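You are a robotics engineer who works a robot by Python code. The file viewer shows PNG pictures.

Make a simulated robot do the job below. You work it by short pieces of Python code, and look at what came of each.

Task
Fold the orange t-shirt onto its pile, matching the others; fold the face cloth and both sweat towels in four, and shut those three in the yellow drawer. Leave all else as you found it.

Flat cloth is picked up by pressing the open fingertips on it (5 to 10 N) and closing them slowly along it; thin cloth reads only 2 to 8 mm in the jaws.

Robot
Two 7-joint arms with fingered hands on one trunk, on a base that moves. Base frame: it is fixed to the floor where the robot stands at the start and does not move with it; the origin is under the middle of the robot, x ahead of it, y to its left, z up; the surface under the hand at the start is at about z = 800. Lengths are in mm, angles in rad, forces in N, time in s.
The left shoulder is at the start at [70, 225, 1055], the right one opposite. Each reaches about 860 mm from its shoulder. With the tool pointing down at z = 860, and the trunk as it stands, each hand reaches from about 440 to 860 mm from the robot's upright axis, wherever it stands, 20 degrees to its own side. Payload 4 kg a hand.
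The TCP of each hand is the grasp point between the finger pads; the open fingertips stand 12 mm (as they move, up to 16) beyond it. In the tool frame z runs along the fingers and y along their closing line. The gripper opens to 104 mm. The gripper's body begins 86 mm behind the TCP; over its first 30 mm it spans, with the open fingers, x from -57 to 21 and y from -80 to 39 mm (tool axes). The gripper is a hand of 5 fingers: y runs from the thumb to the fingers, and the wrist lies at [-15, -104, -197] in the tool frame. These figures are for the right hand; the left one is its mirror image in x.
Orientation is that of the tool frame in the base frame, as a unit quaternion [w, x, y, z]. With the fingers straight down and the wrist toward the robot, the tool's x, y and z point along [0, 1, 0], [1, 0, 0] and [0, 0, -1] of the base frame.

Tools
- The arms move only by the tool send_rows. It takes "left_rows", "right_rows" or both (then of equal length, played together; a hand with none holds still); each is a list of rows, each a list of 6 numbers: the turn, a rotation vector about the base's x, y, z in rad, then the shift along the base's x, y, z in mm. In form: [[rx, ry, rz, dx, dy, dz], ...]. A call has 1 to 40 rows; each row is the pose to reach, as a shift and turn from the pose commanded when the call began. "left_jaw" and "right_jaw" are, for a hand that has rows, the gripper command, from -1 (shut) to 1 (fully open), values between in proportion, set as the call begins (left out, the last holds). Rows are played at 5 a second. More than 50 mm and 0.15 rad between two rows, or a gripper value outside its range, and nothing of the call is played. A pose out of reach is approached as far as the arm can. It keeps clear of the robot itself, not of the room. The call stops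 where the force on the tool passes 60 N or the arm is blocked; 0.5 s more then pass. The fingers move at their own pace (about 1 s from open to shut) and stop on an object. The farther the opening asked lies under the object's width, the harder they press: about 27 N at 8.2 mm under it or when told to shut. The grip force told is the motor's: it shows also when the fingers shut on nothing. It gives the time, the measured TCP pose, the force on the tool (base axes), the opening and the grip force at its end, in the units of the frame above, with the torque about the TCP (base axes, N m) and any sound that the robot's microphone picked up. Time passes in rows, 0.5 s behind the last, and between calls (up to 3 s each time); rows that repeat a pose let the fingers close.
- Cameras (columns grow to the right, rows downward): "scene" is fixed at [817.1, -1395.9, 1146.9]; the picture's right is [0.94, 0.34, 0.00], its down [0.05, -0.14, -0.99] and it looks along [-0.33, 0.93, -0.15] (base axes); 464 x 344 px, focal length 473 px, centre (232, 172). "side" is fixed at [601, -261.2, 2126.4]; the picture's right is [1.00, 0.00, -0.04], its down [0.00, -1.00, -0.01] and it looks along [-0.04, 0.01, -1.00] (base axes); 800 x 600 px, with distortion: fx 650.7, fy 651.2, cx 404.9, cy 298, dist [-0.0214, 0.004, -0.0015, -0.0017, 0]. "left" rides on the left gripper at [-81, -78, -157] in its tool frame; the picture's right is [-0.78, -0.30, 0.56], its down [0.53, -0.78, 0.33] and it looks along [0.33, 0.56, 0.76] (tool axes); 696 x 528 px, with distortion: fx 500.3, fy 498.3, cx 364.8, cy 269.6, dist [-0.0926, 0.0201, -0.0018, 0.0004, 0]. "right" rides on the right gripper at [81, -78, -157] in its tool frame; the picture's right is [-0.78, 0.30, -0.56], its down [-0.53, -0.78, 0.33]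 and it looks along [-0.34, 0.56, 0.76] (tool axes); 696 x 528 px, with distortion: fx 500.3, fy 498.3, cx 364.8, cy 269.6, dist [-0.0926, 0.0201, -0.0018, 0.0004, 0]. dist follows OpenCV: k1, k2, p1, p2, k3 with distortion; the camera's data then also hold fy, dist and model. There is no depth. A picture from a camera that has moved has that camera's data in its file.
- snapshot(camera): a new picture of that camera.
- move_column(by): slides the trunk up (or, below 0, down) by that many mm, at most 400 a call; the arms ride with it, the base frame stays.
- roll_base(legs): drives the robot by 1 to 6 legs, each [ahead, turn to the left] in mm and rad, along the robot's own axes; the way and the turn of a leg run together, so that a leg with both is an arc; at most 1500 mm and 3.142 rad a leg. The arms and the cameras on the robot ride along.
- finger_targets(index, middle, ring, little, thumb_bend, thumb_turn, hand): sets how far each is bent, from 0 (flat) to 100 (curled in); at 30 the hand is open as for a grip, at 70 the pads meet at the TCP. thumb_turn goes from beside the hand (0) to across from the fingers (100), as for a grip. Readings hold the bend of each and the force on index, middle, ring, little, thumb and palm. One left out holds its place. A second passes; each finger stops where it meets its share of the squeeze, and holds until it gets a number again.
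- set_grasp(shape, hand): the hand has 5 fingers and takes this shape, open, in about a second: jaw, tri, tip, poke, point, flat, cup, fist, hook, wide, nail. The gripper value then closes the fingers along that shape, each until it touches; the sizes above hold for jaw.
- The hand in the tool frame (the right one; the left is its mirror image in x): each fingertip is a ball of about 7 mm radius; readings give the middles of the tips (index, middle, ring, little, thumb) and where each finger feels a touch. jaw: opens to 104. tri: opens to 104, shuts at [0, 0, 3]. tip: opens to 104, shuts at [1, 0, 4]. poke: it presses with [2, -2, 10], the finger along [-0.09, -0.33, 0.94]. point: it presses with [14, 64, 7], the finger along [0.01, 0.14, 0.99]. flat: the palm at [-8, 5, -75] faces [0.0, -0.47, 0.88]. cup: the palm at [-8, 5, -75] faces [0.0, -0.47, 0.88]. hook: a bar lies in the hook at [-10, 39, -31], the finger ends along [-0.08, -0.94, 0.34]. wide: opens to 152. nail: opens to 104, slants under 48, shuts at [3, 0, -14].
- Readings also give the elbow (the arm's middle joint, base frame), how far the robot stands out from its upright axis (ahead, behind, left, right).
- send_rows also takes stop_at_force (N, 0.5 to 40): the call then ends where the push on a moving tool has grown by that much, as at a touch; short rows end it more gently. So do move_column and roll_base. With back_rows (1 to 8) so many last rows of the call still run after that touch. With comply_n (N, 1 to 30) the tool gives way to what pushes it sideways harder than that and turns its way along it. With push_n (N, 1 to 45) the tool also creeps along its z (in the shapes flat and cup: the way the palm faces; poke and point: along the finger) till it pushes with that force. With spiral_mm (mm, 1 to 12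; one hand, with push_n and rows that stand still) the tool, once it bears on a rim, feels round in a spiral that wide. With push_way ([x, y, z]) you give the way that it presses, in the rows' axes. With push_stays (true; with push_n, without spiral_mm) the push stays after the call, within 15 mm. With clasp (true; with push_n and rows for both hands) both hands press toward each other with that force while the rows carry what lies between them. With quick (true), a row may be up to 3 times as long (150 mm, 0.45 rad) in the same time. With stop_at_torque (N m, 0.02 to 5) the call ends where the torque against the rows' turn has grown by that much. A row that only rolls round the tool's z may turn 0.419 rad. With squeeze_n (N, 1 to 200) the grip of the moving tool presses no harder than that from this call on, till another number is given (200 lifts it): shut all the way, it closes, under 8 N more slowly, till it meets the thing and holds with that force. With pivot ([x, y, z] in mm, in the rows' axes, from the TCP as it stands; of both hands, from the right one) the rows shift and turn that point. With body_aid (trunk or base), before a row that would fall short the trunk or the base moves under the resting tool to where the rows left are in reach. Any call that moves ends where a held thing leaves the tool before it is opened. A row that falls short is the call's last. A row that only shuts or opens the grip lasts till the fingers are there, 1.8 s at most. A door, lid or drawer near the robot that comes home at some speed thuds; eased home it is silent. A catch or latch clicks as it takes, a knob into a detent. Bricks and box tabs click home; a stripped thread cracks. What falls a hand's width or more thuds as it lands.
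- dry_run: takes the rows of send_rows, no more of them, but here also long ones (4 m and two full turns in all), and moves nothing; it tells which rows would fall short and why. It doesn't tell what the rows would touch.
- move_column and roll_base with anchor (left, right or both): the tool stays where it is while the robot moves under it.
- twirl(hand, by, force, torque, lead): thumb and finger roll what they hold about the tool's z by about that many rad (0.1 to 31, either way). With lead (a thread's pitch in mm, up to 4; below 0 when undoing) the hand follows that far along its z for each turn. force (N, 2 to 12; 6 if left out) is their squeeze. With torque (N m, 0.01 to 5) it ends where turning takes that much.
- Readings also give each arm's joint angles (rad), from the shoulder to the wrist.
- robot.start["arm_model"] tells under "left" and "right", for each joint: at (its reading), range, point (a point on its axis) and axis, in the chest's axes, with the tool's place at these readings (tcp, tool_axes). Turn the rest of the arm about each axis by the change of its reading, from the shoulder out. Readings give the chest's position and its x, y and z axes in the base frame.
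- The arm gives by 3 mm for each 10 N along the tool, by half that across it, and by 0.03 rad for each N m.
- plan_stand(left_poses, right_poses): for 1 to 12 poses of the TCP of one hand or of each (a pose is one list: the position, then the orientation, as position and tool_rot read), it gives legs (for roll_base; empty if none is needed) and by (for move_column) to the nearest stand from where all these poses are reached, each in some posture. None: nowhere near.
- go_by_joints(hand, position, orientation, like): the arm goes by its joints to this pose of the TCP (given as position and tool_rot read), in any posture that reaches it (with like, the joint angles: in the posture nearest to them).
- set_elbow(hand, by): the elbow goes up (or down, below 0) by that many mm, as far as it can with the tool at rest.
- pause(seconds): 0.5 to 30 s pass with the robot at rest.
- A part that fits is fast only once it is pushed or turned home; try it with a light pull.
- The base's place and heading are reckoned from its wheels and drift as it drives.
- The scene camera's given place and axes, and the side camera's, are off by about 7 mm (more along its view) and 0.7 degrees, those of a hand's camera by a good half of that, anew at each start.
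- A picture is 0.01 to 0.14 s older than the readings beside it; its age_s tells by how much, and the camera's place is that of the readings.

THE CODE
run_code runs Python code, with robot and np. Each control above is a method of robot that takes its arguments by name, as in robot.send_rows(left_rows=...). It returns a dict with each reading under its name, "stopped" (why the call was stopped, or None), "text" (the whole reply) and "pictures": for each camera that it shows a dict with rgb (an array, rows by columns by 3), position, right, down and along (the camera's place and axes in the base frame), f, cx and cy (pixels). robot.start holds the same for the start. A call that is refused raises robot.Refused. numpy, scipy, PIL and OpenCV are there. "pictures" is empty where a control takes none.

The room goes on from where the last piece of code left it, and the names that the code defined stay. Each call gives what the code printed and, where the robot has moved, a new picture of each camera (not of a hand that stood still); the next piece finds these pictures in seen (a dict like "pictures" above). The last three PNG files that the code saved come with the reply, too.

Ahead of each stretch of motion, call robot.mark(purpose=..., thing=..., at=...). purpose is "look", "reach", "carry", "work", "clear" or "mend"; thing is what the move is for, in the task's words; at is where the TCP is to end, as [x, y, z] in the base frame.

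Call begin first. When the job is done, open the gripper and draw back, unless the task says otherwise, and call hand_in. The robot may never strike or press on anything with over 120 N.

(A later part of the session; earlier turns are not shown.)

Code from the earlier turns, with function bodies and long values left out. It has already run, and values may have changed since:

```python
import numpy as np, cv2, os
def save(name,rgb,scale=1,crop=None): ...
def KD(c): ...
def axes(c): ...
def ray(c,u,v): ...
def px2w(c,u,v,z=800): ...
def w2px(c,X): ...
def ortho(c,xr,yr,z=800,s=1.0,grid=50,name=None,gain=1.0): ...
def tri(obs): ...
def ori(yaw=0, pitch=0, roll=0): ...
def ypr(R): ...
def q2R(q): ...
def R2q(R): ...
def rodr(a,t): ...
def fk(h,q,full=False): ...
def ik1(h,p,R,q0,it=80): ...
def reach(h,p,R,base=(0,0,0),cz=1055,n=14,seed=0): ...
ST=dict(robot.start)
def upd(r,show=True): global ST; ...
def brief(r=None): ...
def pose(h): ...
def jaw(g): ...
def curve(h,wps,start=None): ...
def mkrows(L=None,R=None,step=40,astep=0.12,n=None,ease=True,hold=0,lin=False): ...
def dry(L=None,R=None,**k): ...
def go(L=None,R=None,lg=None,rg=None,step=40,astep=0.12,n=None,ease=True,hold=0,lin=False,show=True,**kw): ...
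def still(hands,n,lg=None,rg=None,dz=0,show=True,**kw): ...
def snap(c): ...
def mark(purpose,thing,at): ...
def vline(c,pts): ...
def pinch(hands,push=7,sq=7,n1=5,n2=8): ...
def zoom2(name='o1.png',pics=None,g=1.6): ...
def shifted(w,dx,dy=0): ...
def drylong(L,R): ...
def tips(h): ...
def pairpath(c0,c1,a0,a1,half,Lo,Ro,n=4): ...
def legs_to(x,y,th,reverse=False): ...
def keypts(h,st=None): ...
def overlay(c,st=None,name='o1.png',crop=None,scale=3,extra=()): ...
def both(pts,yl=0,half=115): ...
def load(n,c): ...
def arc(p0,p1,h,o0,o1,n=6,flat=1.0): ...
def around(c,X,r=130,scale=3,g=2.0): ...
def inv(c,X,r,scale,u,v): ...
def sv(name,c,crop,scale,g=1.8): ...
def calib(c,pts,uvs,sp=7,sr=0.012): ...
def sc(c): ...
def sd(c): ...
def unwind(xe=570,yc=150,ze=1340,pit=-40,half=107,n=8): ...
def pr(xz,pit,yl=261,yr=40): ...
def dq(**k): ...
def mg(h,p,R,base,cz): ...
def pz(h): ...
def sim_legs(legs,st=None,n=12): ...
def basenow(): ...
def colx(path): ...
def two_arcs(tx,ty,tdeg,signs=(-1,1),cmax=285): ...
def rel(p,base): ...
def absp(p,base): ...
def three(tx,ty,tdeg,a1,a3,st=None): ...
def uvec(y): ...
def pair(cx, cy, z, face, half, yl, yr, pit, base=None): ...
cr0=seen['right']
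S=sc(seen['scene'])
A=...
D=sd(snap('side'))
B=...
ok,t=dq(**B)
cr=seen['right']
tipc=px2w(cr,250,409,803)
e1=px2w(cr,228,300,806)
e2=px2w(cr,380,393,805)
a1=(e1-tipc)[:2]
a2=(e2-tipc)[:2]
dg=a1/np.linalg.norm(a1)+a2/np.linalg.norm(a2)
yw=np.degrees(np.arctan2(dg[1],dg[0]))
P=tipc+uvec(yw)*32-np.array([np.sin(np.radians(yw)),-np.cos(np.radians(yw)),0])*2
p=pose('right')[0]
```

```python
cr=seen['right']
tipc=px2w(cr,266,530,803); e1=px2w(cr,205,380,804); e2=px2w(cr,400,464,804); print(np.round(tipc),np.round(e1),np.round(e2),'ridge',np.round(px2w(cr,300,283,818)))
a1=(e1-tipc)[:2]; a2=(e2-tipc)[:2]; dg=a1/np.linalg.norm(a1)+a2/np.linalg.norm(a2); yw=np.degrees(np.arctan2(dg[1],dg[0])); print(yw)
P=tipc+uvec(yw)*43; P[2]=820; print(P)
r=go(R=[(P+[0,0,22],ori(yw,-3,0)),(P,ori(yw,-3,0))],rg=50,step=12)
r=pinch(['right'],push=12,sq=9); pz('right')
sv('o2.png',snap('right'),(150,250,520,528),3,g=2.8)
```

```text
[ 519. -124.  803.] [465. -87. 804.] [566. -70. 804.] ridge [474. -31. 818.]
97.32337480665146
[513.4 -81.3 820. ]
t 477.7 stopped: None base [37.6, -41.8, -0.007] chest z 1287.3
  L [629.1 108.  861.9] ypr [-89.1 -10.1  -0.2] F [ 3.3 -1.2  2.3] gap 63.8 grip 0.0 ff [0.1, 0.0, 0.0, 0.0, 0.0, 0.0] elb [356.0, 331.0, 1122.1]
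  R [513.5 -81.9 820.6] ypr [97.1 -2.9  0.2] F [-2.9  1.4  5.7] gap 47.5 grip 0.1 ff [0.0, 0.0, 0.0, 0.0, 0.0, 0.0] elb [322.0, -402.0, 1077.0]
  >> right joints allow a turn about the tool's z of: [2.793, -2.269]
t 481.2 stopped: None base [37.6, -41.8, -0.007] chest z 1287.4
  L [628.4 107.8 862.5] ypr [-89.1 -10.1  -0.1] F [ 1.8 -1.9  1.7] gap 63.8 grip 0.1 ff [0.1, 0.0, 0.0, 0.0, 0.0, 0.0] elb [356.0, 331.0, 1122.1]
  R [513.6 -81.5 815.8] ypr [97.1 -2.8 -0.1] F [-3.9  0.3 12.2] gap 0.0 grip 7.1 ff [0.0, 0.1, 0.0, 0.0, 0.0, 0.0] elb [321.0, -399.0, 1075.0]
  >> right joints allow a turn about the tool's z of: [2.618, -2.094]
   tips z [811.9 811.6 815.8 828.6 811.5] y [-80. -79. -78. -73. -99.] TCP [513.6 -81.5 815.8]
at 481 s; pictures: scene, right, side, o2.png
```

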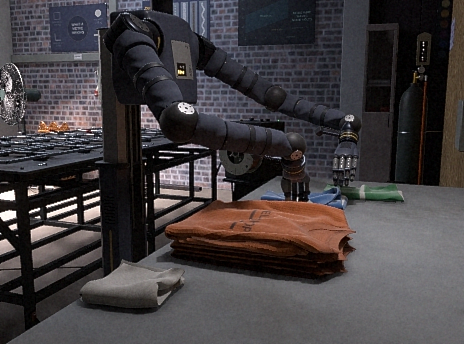

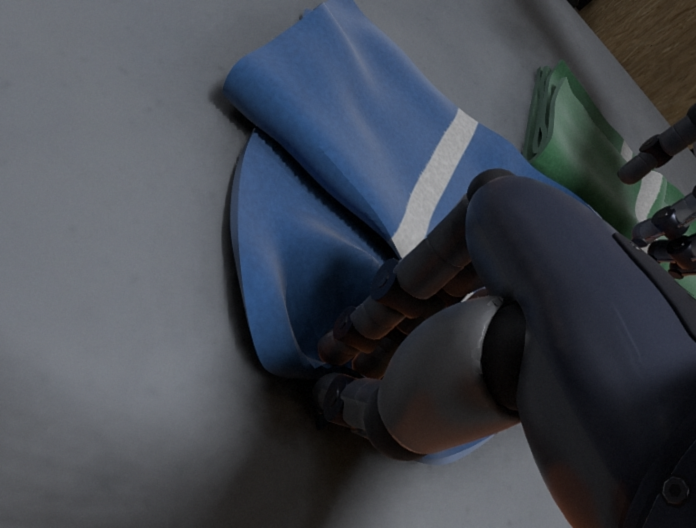

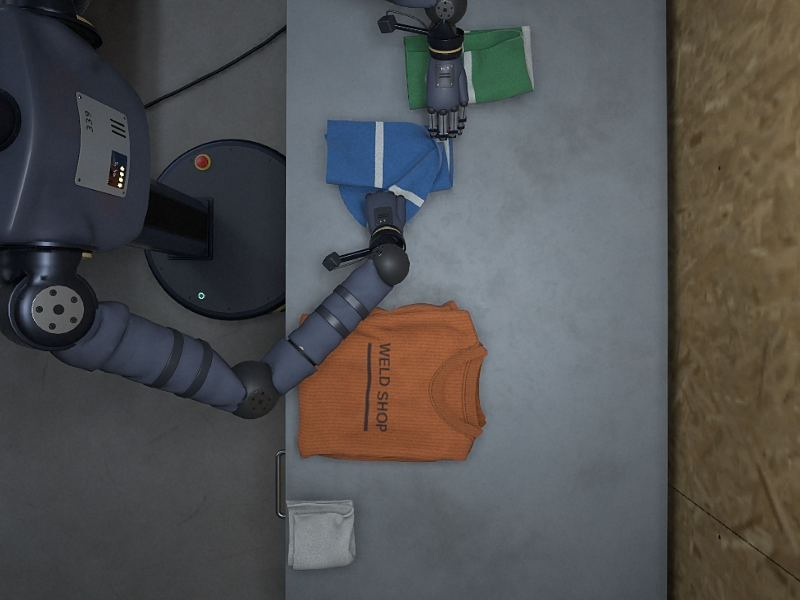

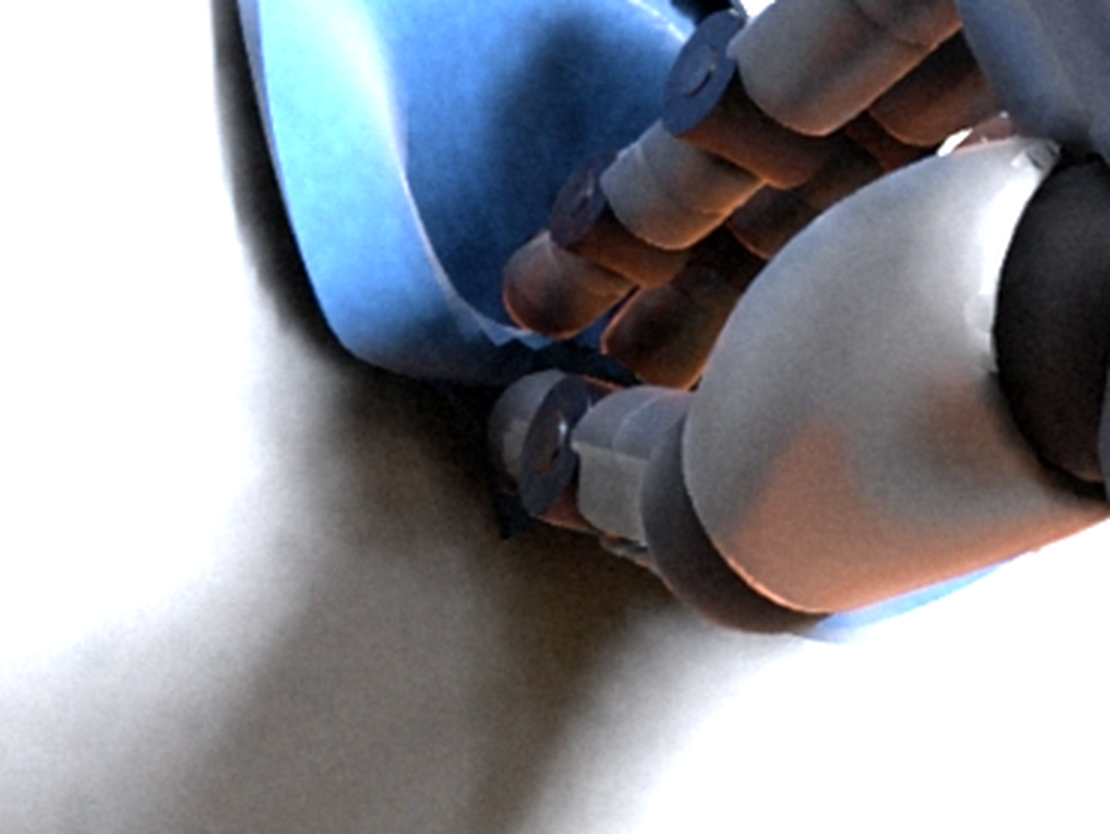

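```python
W=[((508,-72,845),95,0),((498,-50,872),90,5),((482,-12,895),80,13),((468,24,880),70,21),((460,50,853),62,26)]
A=dict(R=[(np.array(p,float),ori(y,a,0)) for p,y,a in W],step=16)
ok,t=dq(**A); print(ok,t)
if ok:
    mark('mend','blue sweat towel',[460,50,853])
    r=go(squeeze_n=14,**A); pz('right')
    sv('o1.png',snap('side'),(300,100,510,290),5); sv('o2.png',snap('scene'),(250,165,370,215),9)
```

```text
True every row is in reach
t 485.1 stopped: None base [37.6, -41.8, -0.007] chest z 1287.3
  L [629.2 108.2 861.8] ypr [-89.1 -10.1  -0.2] F [ 2.1 -1.1  0.3] gap 63.8 grip 0.0 ff [0.0, 0.0, 0.0, 0.0, 0.0, 0.0] elb [356.0, 331.0, 1122.1]
  R [459.7  50.7 847.6] ypr [62.  25.8 -0. ] F [-2.7  0.6  4.3] gap 0.0 grip 14.1 ff [0.1, 0.0, 0.1, 0.0, 0.0, 0.1] elb [367.0, -256.0, 1085.0]
  >> right joints allow a turn about the tool's z of: [1.222, -1.047]
   tips z [844.6 844.2 847.6 857.6 851.6] y [52. 45. 37. 37. 38.] TCP [459.7  50.7 847.6]
at 485 s; pictures: scene, right, side, o1.png, o2.png
```

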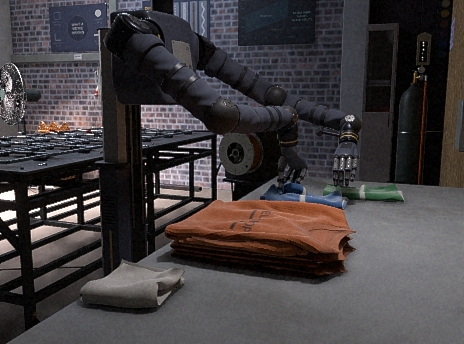

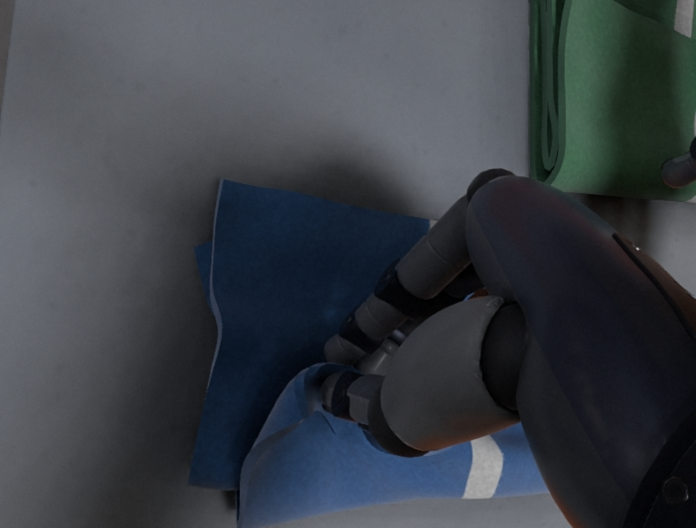

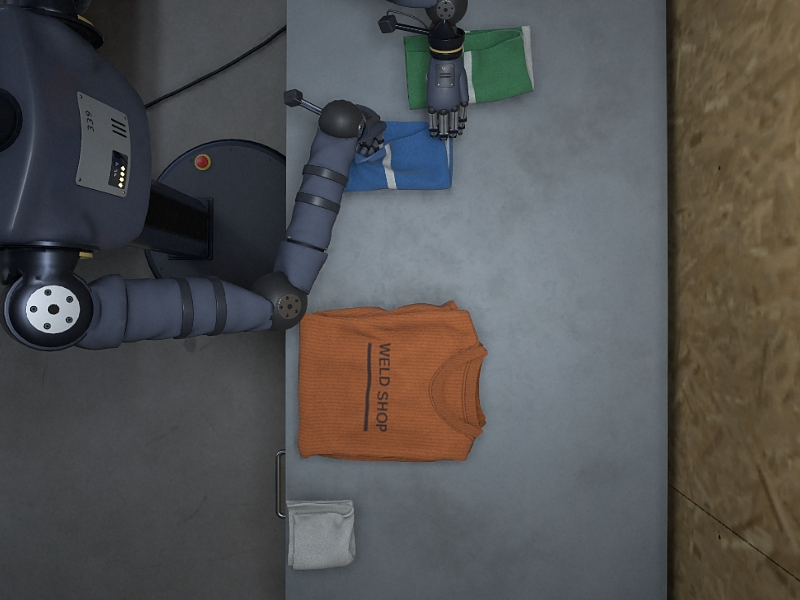

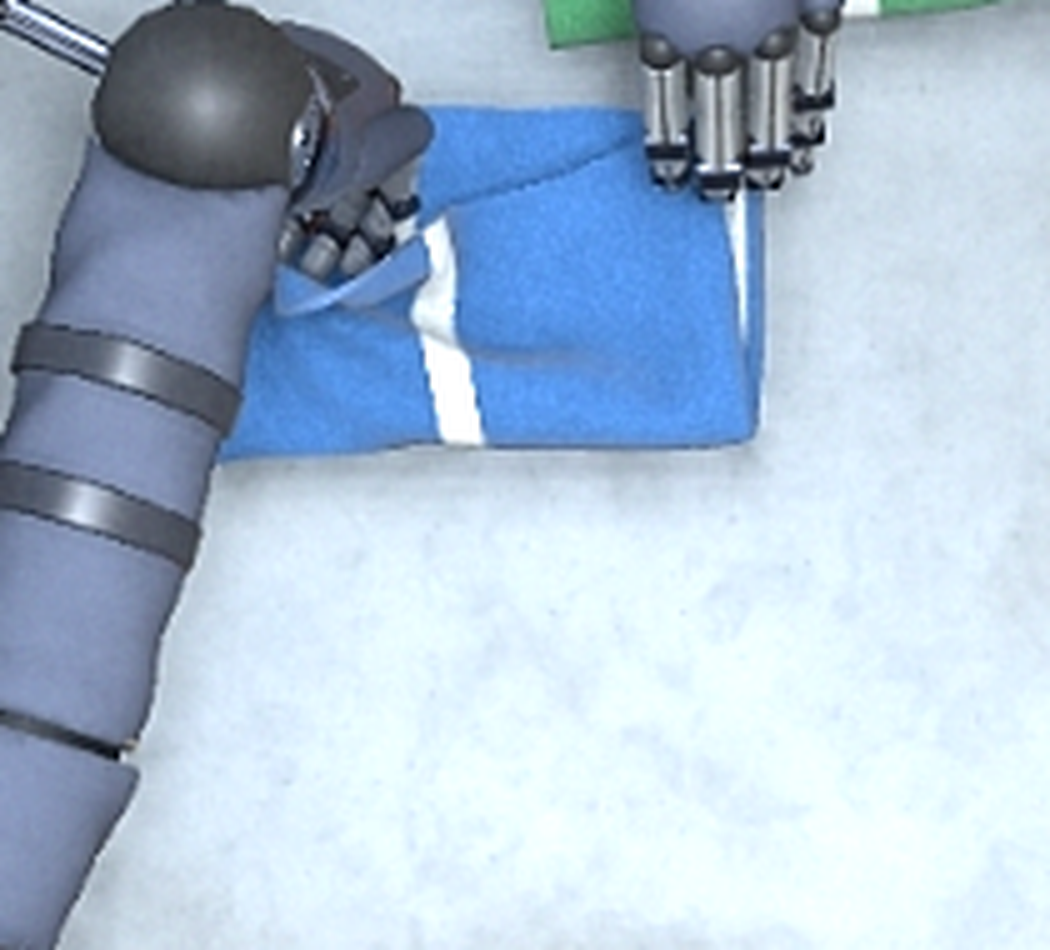

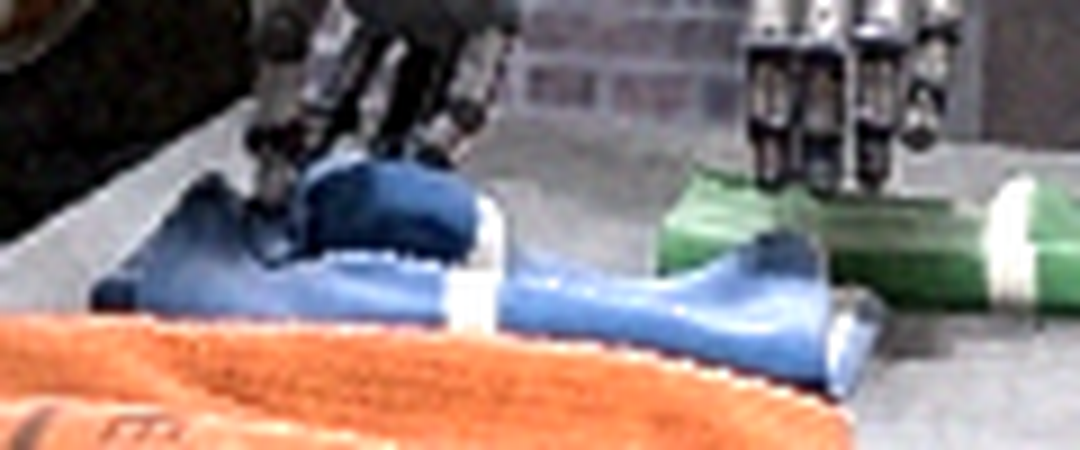

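```python
for yw in (125,115,105):
    A=dict(R=[(np.array([452,62,852.]),ori(90,24,0)),(np.array([447,68,850.]),ori(yw,22,0))],step=10)
    u=uvec(yw+8)
    B=dict(R=[(np.array([447,68,852.])+u*6,ori(yw,16,0)),(np.array([447,68,846.])+u*40,ori(yw,4,0)),(np.array([447,68,846.])+u*80,ori(yw,0,0)),(np.array([447,68,885.])+u*85,ori(yw-10,0,0))],step=12)
    ok,t=dq(R=A['R']+B['R'],step=12); print(yw,ok,t)
    if ok: break
if ok:
    r=go(**A); pz('right')
    sv('o1.png',snap('side'),(300,100,510,290),5); sv('o2.png',snap('scene'),(250,165,370,215),9)
```

```text
125 True every row is in reach
t 488.0 stopped: None base [37.6, -41.8, -0.007] chest z 1285.7
  L [629.2 108.  861.8] ypr [-89.1 -10.1  -0.2] F [ 2.1 -2.5  2.2] gap 63.8 grip 0.0 ff [0.0, 0.0, 0.0, 0.1, 0.0, 0.1] elb [356.0, 332.0, 1121.0]
  R [447.2  67.7 850. ] ypr [125.   22.    0.2] F [-3.9  1.4  4.7] gap 0.0 grip 13.6 ff [0.1, 0.0, 0.1, 0.0, 0.0, 0.1] elb [381.0, -237.0, 1105.0]
  >> right joints allow a turn about the tool's z of: [2.094, -0.698]
   tips z [847.  846.5 849.9 860.3 851.8] y [66. 74. 84. 98. 56.] TCP [447.2  67.7 850. ]
at 488 s; pictures: scene, right, side, o1.png, o2.png
```

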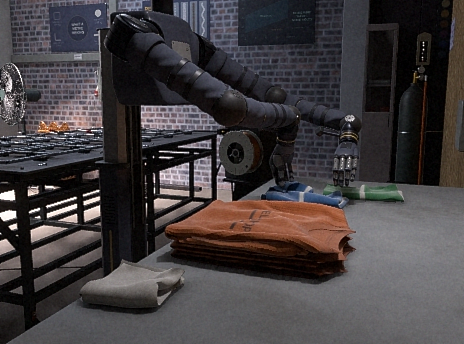

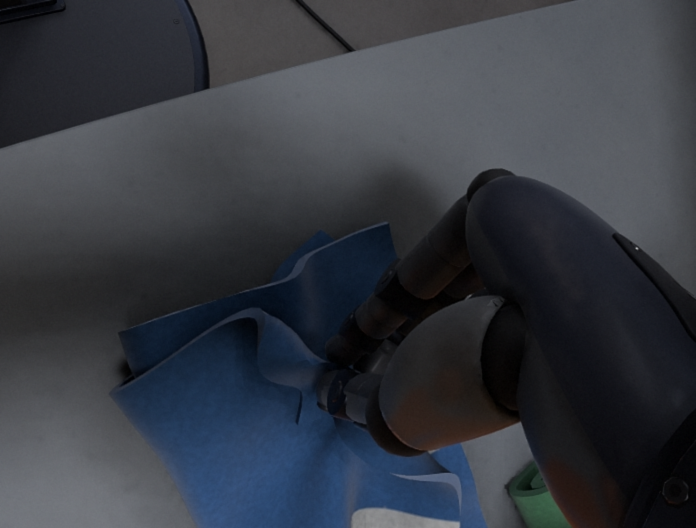

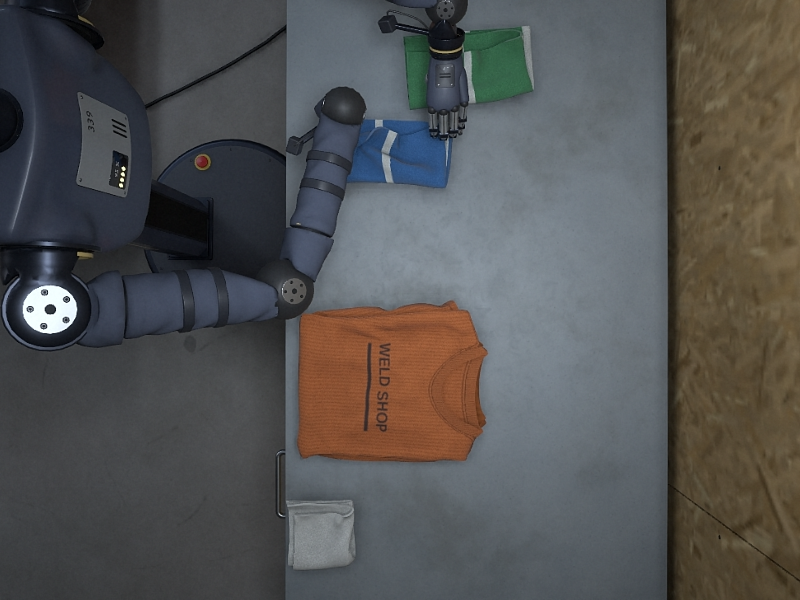

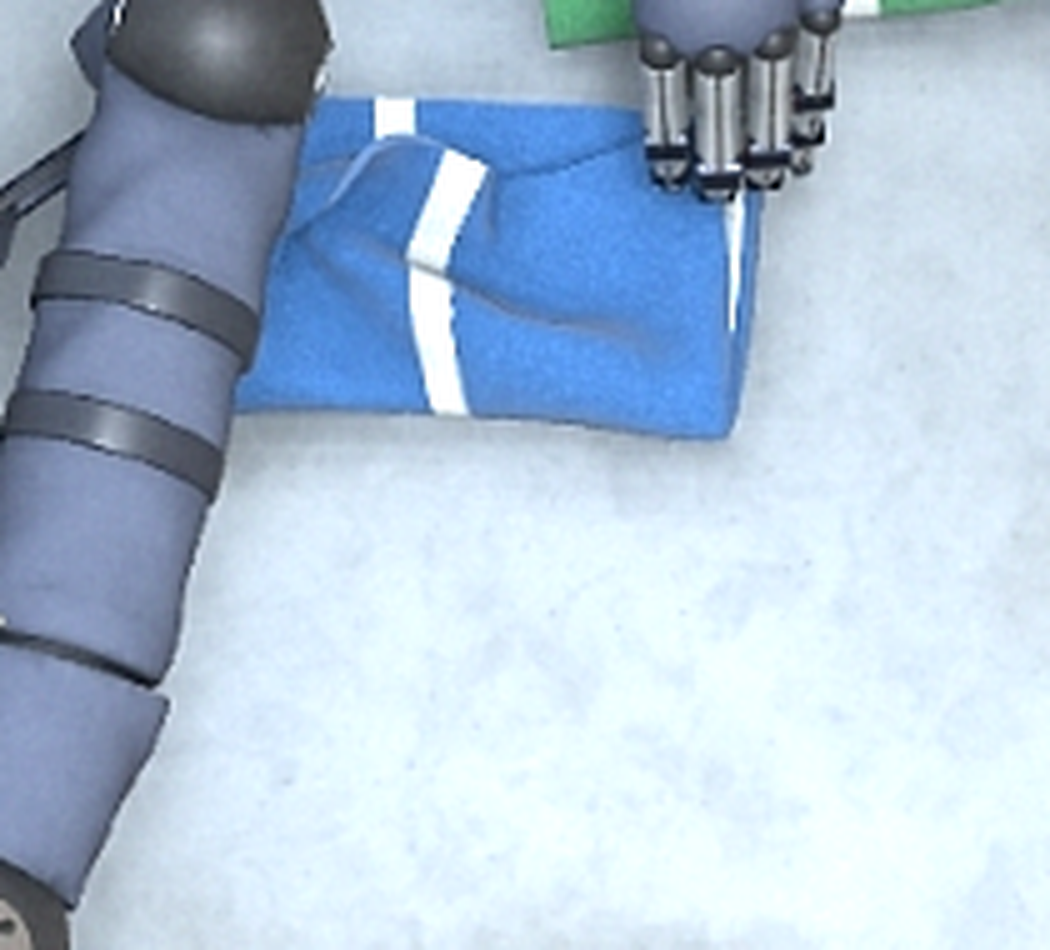

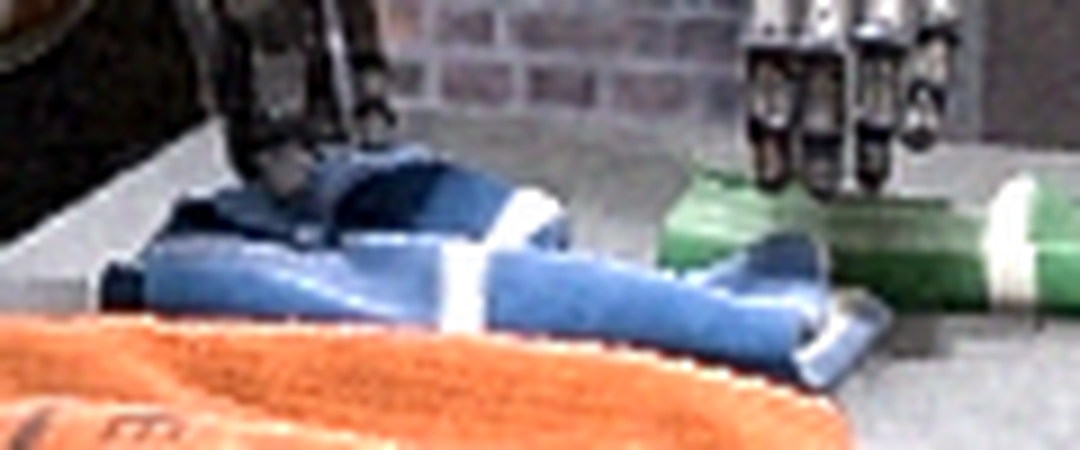

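```python
u=uvec(128); c=np.array([447,68,0.])
B=dict(R=[(c+u*2+[0,0,851],ori(125,16,0)),(c+u*14+[0,0,847],ori(125,6,0)),(c+u*50+[0,0,845],ori(125,1,0)),(c+u*92+[0,0,846],ori(122,0,0)),(c+u*96+[0,0,890],ori(110,0,0))],step=11)
ok,t=dq(**B); print(ok,t)
if ok:
    mark('clear','blue sweat towel',[388,144,890])
    r=go(rg=66,**B)
    sv('o1.png',snap('side'),(300,100,510,290),5); sv('o2.png',snap('scene'),(250,165,370,215),9)
```

```text
True every row is in reach
t 491.7 stopped: None base [37.6, -41.8, -0.007] chest z 1287.1
  L [629.1 108.  861.8] ypr [-89.1 -10.1  -0.2] F [ 2.2 -3.2  2. ] gap 63.8 grip 0.0 ff [0.0, 0.1, 0.0, 0.0, 0.0, 0.0] elb [356.0, 331.0, 1122.0]
  R [387.3 143.3 890.3] ypr [110.1   0.2   0.2] F [-3.2  3.1  1.4] gap 65.8 grip 0.1 ff [0.0, 0.0, 0.0, 0.0, 0.0, 0.1] elb [378.0, -253.0, 1100.0]
  >> right joints allow a turn about the tool's z of: [1.745, -0.873]
at 492 s; pictures: scene, right, side, o1.png, o2.png
```

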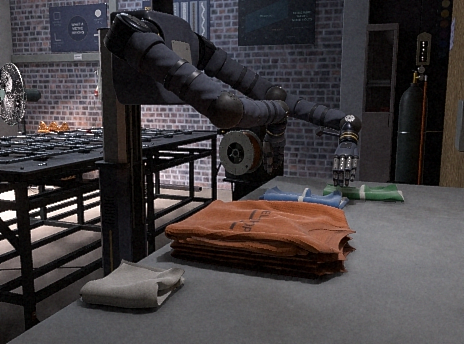

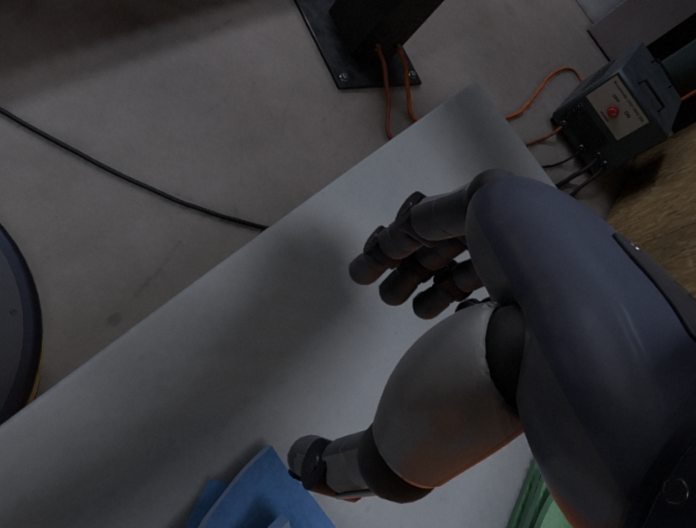

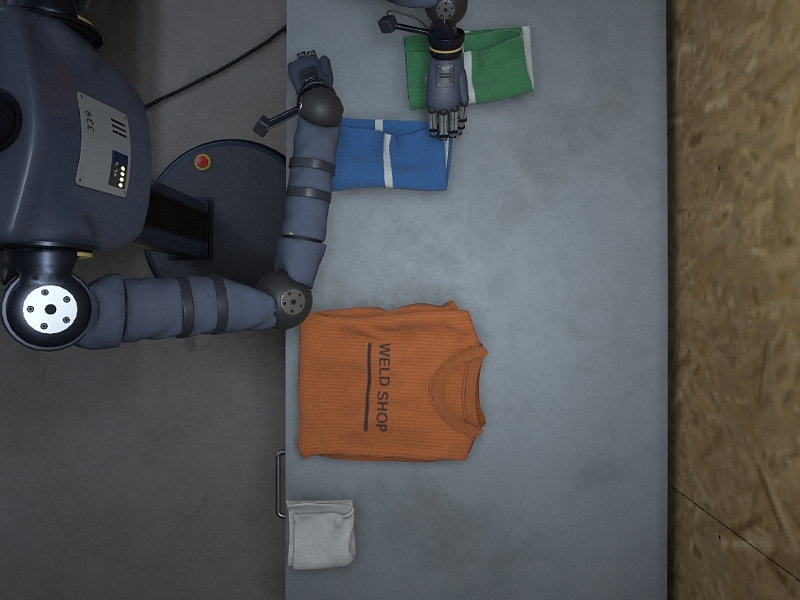

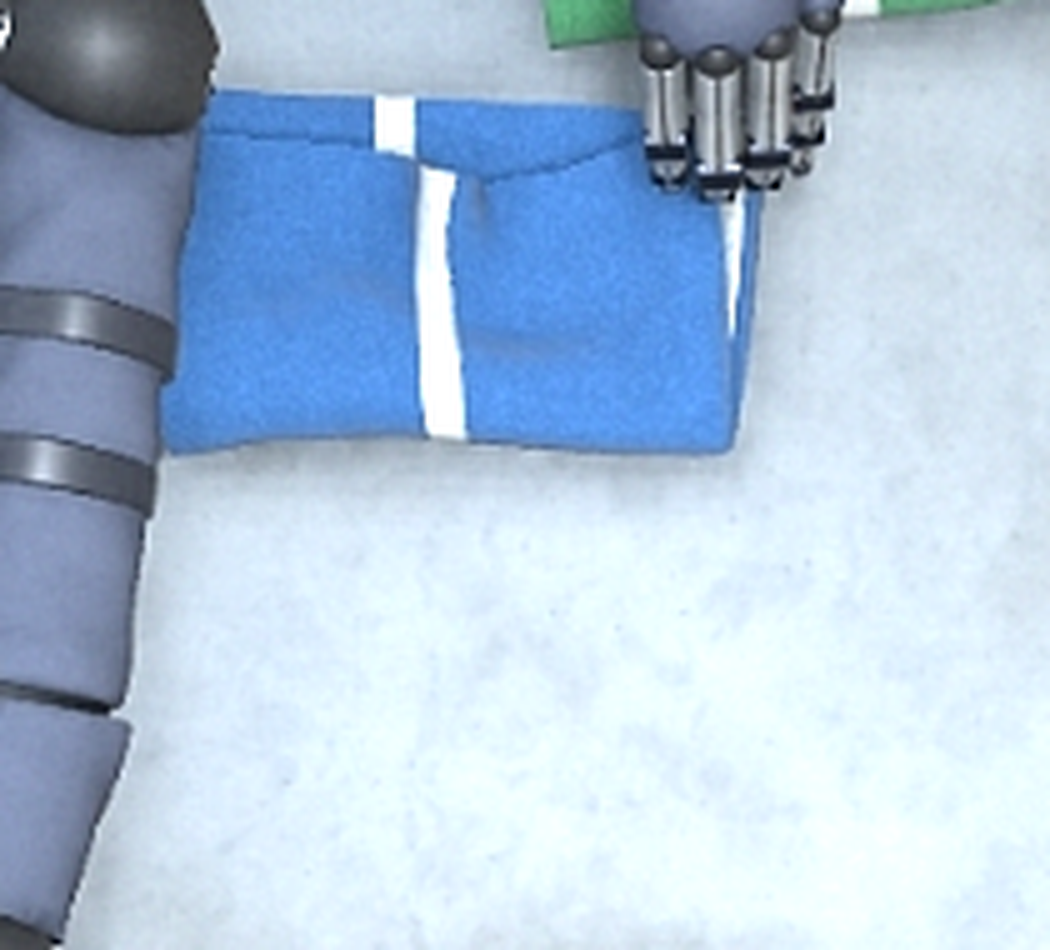

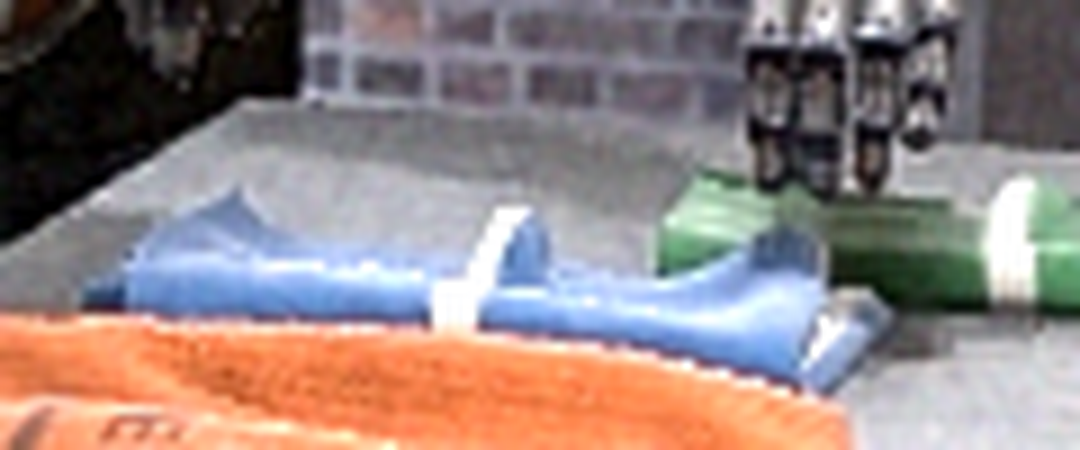

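```python
for Q in [(38,-240,-90),(0,-240,-90),(38,-280,-90),(20,-260,-80),(0,-280,-75)]:
    for cz in (1200,1250):
        print(Q,cz,'pull',[mg('left',(x,-650,720),ori(-180,35,0),Q,cz) for x in (277,100,-90)],
          'cloth',[mg('left',(445,-725,820),ori(y,5 if y==0 else -5,0),Q,cz) for y in (-180,0)],[mg('left',(385,-785,820),ori(-90,5,0),Q,cz)],
          'layL',[mg('left',(x,y,690),ori(-180,15,0),Q,cz) for x,y in ((150,-600),(50,-780))],'layR',[mg('right',(x,y,690),ori(yw,-15,0),Q,cz) for x,y,yw in ((150,-600,0),(40,-600,0),(150,-550,-90))])
```

```text
(38, -240, -90) 1200 pull [0.76, 0.67, 0.17] cloth [0.55, 0.27] [0.79] layL [0.71, 0.57] layR [0.73, 0.88, 0.42]
(38, -240, -90) 1250 pull [0.84, 0.71, 0.11] cloth [0.59, 0.3] [0.89] layL [0.86, 0.47] layR [0.67, 0.94, 0.4]
(0, -240, -90) 1200 pull [0.76, 0.72, 0.3] cloth [0.47, 0.27] [0.85] layL [0.69, 0.67] layR [0.63, 0.92, 0.31]
(0, -240, -90) 1250 pull [0.86, 0.81, 0.25] cloth [0.51, 0.34] [0.94] layL [0.84, 0.57] layR [0.57, 0.86, 0.28]
(38, -280, -90) 1200 pull [0.62, 0.67, 0.21] cloth [0.63, 0.19] [0.65] layL [0.59, 0.67] layR [0.77, 0.77, 0.42]
(38, -280, -90) 1250 pull [0.76, 0.74, 0.17] cloth [0.67, 0.28] [0.74] layL [0.75, 0.59] layR [0.71, 0.95, 0.4]
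(20, -260, -80) 1200 pull [0.83, 0.62, 0.04] cloth [0.45, 0.22] [0.88] layL [0.76, 0.39] layR [0.87, 0.73, 0.42]
(20, -260, -80) 1250 pull [0.82, 0.58, None] cloth [0.5, 0.32] [0.98] layL [0.92, 0.26] layR [0.82, 0.91, 0.42]
(0, -280, -75) 1200 pull [0.71, 0.59, 0.04] cloth [0.4, 0.2] [0.91] layL [0.76, 0.36] layR [0.8, 0.65, 0.39]
(0, -280, -75) 1250 pull [0.81, 0.56, None] cloth [0.45, 0.34] [1.01] layL [0.91, 0.24] layR [0.85, 0.83, 0.39]
at 492 s; pictures: none, as the robot has not moved
```

```python
import inspect
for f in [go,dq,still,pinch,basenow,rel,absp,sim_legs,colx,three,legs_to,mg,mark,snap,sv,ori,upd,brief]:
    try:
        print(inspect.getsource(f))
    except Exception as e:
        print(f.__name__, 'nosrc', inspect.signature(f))
c=snap('side'); sv('a_side',c)
c2=snap('scene'); sv('a_scene',c2,scale=2)
print(ST.keys())
```

```text
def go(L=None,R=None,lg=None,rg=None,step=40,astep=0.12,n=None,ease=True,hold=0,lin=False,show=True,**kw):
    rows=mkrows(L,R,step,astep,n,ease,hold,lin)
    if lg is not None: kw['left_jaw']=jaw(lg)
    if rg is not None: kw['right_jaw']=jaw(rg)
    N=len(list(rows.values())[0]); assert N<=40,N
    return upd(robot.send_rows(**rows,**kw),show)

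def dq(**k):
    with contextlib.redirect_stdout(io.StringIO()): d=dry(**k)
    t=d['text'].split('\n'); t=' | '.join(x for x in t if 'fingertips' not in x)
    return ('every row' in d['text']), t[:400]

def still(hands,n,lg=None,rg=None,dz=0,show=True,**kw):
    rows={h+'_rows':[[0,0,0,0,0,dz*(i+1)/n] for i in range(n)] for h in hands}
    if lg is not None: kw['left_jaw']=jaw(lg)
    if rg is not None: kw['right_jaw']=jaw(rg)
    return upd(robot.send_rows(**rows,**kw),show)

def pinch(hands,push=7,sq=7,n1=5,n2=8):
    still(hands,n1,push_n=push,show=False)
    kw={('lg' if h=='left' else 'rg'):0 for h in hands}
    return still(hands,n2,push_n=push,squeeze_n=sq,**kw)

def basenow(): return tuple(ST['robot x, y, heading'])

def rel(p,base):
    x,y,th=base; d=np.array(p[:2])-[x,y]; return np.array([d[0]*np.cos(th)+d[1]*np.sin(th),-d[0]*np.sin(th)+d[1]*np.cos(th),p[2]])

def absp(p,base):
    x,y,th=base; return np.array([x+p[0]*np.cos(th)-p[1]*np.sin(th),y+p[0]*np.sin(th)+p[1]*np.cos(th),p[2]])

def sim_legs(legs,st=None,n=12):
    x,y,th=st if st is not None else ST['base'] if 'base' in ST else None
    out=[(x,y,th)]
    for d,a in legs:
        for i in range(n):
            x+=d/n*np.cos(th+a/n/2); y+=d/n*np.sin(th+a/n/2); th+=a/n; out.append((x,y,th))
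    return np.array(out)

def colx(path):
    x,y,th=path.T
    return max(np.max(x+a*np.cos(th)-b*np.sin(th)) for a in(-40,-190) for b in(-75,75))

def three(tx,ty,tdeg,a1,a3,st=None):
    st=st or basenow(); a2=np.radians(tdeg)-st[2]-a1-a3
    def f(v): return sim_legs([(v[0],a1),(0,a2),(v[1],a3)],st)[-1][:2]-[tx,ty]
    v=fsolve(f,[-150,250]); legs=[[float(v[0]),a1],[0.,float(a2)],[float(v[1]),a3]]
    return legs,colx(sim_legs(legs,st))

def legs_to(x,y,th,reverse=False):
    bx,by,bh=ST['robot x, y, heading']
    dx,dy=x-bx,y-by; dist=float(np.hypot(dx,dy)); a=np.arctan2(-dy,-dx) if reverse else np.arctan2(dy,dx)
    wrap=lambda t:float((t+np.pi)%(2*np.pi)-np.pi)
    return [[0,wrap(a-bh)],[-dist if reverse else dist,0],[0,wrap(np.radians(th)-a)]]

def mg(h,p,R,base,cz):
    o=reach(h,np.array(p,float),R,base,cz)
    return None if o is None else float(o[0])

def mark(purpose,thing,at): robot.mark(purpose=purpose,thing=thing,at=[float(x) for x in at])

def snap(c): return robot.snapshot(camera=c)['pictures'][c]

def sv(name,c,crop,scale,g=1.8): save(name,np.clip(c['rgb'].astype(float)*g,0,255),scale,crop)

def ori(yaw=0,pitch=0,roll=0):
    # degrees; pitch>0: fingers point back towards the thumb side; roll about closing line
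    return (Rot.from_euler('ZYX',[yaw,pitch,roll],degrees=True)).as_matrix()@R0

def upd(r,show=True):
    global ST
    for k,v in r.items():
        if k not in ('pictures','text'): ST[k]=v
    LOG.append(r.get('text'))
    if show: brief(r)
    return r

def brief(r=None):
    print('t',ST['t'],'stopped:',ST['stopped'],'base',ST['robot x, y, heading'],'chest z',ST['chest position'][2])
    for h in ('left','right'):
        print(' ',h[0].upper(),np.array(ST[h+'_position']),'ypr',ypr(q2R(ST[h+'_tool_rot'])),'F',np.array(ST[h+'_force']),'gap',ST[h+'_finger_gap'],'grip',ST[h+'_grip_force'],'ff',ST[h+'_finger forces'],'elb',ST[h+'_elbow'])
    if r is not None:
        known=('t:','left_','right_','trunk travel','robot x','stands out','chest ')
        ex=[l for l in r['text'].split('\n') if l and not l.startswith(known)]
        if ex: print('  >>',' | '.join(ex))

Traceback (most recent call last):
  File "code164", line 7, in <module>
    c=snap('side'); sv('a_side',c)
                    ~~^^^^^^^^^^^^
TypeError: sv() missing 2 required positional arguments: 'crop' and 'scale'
at 492 s; pictures: none, as the robot has not moved
```

```python
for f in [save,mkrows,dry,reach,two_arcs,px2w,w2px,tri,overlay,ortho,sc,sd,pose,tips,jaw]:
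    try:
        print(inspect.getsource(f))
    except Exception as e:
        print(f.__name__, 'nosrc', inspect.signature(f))
c=snap('side'); sv('a_side',c,None,1.5,1.3)
c2=snap('scene'); sv('a_scene',c2,None,2.5,1.3)
print(ST.keys())
```

```text
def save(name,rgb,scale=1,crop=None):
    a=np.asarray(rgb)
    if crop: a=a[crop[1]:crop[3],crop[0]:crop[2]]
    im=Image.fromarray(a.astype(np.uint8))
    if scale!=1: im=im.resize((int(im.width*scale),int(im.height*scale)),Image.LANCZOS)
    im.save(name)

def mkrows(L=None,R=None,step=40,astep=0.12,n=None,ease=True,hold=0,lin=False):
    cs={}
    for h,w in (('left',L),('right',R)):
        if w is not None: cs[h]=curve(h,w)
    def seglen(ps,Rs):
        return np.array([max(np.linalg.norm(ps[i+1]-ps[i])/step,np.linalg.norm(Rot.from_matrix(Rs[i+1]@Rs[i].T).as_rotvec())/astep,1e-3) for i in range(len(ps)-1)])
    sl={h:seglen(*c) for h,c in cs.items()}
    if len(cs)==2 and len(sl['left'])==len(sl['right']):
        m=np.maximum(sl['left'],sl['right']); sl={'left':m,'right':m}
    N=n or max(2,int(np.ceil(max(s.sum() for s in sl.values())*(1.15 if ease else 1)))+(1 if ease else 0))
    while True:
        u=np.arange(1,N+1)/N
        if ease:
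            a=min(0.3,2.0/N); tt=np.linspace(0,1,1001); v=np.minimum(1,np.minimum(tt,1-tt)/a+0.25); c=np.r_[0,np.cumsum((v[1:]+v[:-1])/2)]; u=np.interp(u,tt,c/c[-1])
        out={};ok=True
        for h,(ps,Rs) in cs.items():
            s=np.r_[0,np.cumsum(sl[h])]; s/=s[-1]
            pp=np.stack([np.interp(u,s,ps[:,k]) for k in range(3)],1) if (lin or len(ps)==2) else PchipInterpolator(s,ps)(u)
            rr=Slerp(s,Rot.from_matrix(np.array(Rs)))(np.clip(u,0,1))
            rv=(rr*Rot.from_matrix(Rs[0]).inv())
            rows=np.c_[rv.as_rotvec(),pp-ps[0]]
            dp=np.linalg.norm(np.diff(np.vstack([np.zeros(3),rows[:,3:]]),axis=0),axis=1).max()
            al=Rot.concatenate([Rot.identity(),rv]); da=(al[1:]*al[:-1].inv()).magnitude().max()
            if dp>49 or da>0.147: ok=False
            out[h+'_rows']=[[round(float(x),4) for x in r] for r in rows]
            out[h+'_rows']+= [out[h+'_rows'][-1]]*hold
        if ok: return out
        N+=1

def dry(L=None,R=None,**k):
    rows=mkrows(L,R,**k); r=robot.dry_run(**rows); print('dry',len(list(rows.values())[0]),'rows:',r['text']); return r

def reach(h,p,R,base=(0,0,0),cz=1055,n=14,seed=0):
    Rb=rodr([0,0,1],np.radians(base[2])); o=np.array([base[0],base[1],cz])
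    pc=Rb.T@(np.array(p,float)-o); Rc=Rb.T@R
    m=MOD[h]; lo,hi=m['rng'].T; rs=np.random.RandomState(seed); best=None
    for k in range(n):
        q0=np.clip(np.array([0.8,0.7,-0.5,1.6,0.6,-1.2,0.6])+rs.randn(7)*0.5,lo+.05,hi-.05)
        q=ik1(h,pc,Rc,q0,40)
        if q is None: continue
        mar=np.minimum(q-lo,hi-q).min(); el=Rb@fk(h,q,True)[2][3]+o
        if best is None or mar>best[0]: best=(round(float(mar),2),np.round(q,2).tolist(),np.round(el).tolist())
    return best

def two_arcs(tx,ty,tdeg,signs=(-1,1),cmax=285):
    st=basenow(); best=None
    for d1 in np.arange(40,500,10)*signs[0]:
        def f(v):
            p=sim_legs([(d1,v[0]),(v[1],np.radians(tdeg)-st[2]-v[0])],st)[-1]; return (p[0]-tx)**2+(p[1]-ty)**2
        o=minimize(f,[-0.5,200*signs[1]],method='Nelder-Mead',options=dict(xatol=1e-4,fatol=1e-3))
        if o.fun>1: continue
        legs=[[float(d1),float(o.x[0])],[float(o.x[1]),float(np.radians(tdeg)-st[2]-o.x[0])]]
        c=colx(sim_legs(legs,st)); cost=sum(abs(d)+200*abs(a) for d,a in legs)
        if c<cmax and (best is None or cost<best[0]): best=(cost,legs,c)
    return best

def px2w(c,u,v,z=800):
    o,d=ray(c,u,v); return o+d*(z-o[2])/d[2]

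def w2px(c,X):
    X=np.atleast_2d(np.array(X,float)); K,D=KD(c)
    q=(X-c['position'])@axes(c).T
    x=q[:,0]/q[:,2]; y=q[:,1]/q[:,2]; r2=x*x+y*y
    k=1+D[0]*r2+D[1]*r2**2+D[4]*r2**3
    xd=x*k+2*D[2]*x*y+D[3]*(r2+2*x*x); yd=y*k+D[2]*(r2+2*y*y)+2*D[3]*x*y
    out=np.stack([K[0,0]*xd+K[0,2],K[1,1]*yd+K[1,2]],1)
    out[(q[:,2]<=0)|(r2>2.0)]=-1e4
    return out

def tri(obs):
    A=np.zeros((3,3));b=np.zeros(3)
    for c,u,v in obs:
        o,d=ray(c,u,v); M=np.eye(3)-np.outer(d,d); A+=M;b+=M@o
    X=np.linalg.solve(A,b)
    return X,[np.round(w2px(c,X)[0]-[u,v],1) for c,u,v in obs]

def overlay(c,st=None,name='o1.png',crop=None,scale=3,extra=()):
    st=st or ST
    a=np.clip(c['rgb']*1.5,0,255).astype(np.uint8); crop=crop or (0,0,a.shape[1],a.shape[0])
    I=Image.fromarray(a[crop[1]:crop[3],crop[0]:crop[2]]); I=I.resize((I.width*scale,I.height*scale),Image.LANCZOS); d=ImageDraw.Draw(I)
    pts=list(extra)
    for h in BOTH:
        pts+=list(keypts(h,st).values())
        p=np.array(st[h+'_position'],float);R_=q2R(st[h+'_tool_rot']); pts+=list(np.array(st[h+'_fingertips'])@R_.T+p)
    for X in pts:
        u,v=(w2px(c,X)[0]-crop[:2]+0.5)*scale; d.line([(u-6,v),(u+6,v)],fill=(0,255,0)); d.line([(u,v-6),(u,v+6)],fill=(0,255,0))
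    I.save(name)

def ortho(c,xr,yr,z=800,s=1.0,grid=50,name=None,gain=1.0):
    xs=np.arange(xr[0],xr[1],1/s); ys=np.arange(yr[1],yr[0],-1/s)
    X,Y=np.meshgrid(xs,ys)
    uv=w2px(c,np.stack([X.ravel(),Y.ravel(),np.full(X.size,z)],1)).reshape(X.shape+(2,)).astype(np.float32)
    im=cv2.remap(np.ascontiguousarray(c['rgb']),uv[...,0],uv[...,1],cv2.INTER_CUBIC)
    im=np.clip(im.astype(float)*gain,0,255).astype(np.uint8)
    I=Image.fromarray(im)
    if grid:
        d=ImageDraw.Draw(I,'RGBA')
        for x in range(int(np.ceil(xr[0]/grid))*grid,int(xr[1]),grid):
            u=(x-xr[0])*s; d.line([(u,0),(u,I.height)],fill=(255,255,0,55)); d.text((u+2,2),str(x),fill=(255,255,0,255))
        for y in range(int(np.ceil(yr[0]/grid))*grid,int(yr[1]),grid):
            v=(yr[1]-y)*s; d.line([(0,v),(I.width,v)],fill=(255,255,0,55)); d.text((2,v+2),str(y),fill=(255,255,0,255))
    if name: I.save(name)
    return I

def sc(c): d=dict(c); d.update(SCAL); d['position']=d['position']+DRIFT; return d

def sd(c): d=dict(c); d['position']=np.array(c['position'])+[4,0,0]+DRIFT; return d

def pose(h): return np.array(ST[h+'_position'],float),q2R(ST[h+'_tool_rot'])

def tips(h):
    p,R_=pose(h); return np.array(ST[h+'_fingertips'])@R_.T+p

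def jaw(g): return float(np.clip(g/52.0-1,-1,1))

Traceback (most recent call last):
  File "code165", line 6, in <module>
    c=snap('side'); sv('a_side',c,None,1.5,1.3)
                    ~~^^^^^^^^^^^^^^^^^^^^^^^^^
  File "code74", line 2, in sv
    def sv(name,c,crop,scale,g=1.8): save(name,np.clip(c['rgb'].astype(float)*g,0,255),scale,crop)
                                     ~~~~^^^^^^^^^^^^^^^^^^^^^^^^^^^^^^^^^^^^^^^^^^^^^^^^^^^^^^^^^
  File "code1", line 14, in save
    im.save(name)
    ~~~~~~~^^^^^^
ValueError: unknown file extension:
at 492 s; pictures: none, as the robot has not moved
```

```python
c=snap('side'); sv('a_side.png',c,None,1.5,1.3)
c2=snap('scene'); sv('a_scene.png',c2,None,2.5,1.3)
print(ST.keys()); brief()
```

```text
dict_keys(['stopped', 'text', 't', 'left_position', 'left_tool_rot', 'left_force', 'left_moment', 'left_finger_gap', 'left_grip_force', 'left_shape', 'left_bend', 'left_finger forces', 'left_fingertips', 'left_joint angles', 'left_elbow', 'right_position', 'right_tool_rot', 'right_force', 'right_moment', 'right_finger_gap', 'right_grip_force', 'right_shape', 'right_bend', 'right_finger forces', 'right_fingertips', 'right_joint angles', 'right_elbow', 'trunk travel left (down, up)', 'robot x, y, heading', 'stands out', 'chest position', 'chest axes', 'pictures', 'arm_model', "left joints allow a turn about the tool's z of", "right joints allow a turn about the tool's z of", 'left_mean force', 'right_mean force', 'right_touch', 'right hand out of reach, approached as far as the arm can', 'stopped in row 1 (right hand)'])
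t 491.7 stopped: None base [37.6, -41.8, -0.007] chest z 1287.1
  L [629.1 108.  861.8] ypr [-89.1 -10.1  -0.2] F [ 2.2 -3.2  2. ] gap 63.8 grip 0.0 ff [0.0, 0.1, 0.0, 0.0, 0.0, 0.0] elb [356.0, 331.0, 1122.0]
  R [387.3 143.3 890.3] ypr [110.1   0.2   0.2] F [-3.2  3.1  1.4] gap 65.8 grip 0.1 ff [0.0, 0.0, 0.0, 0.0, 0.0, 0.1] elb [378.0, -253.0, 1100.0]
at 492 s; pictures: a_side.png, a_scene.png
```

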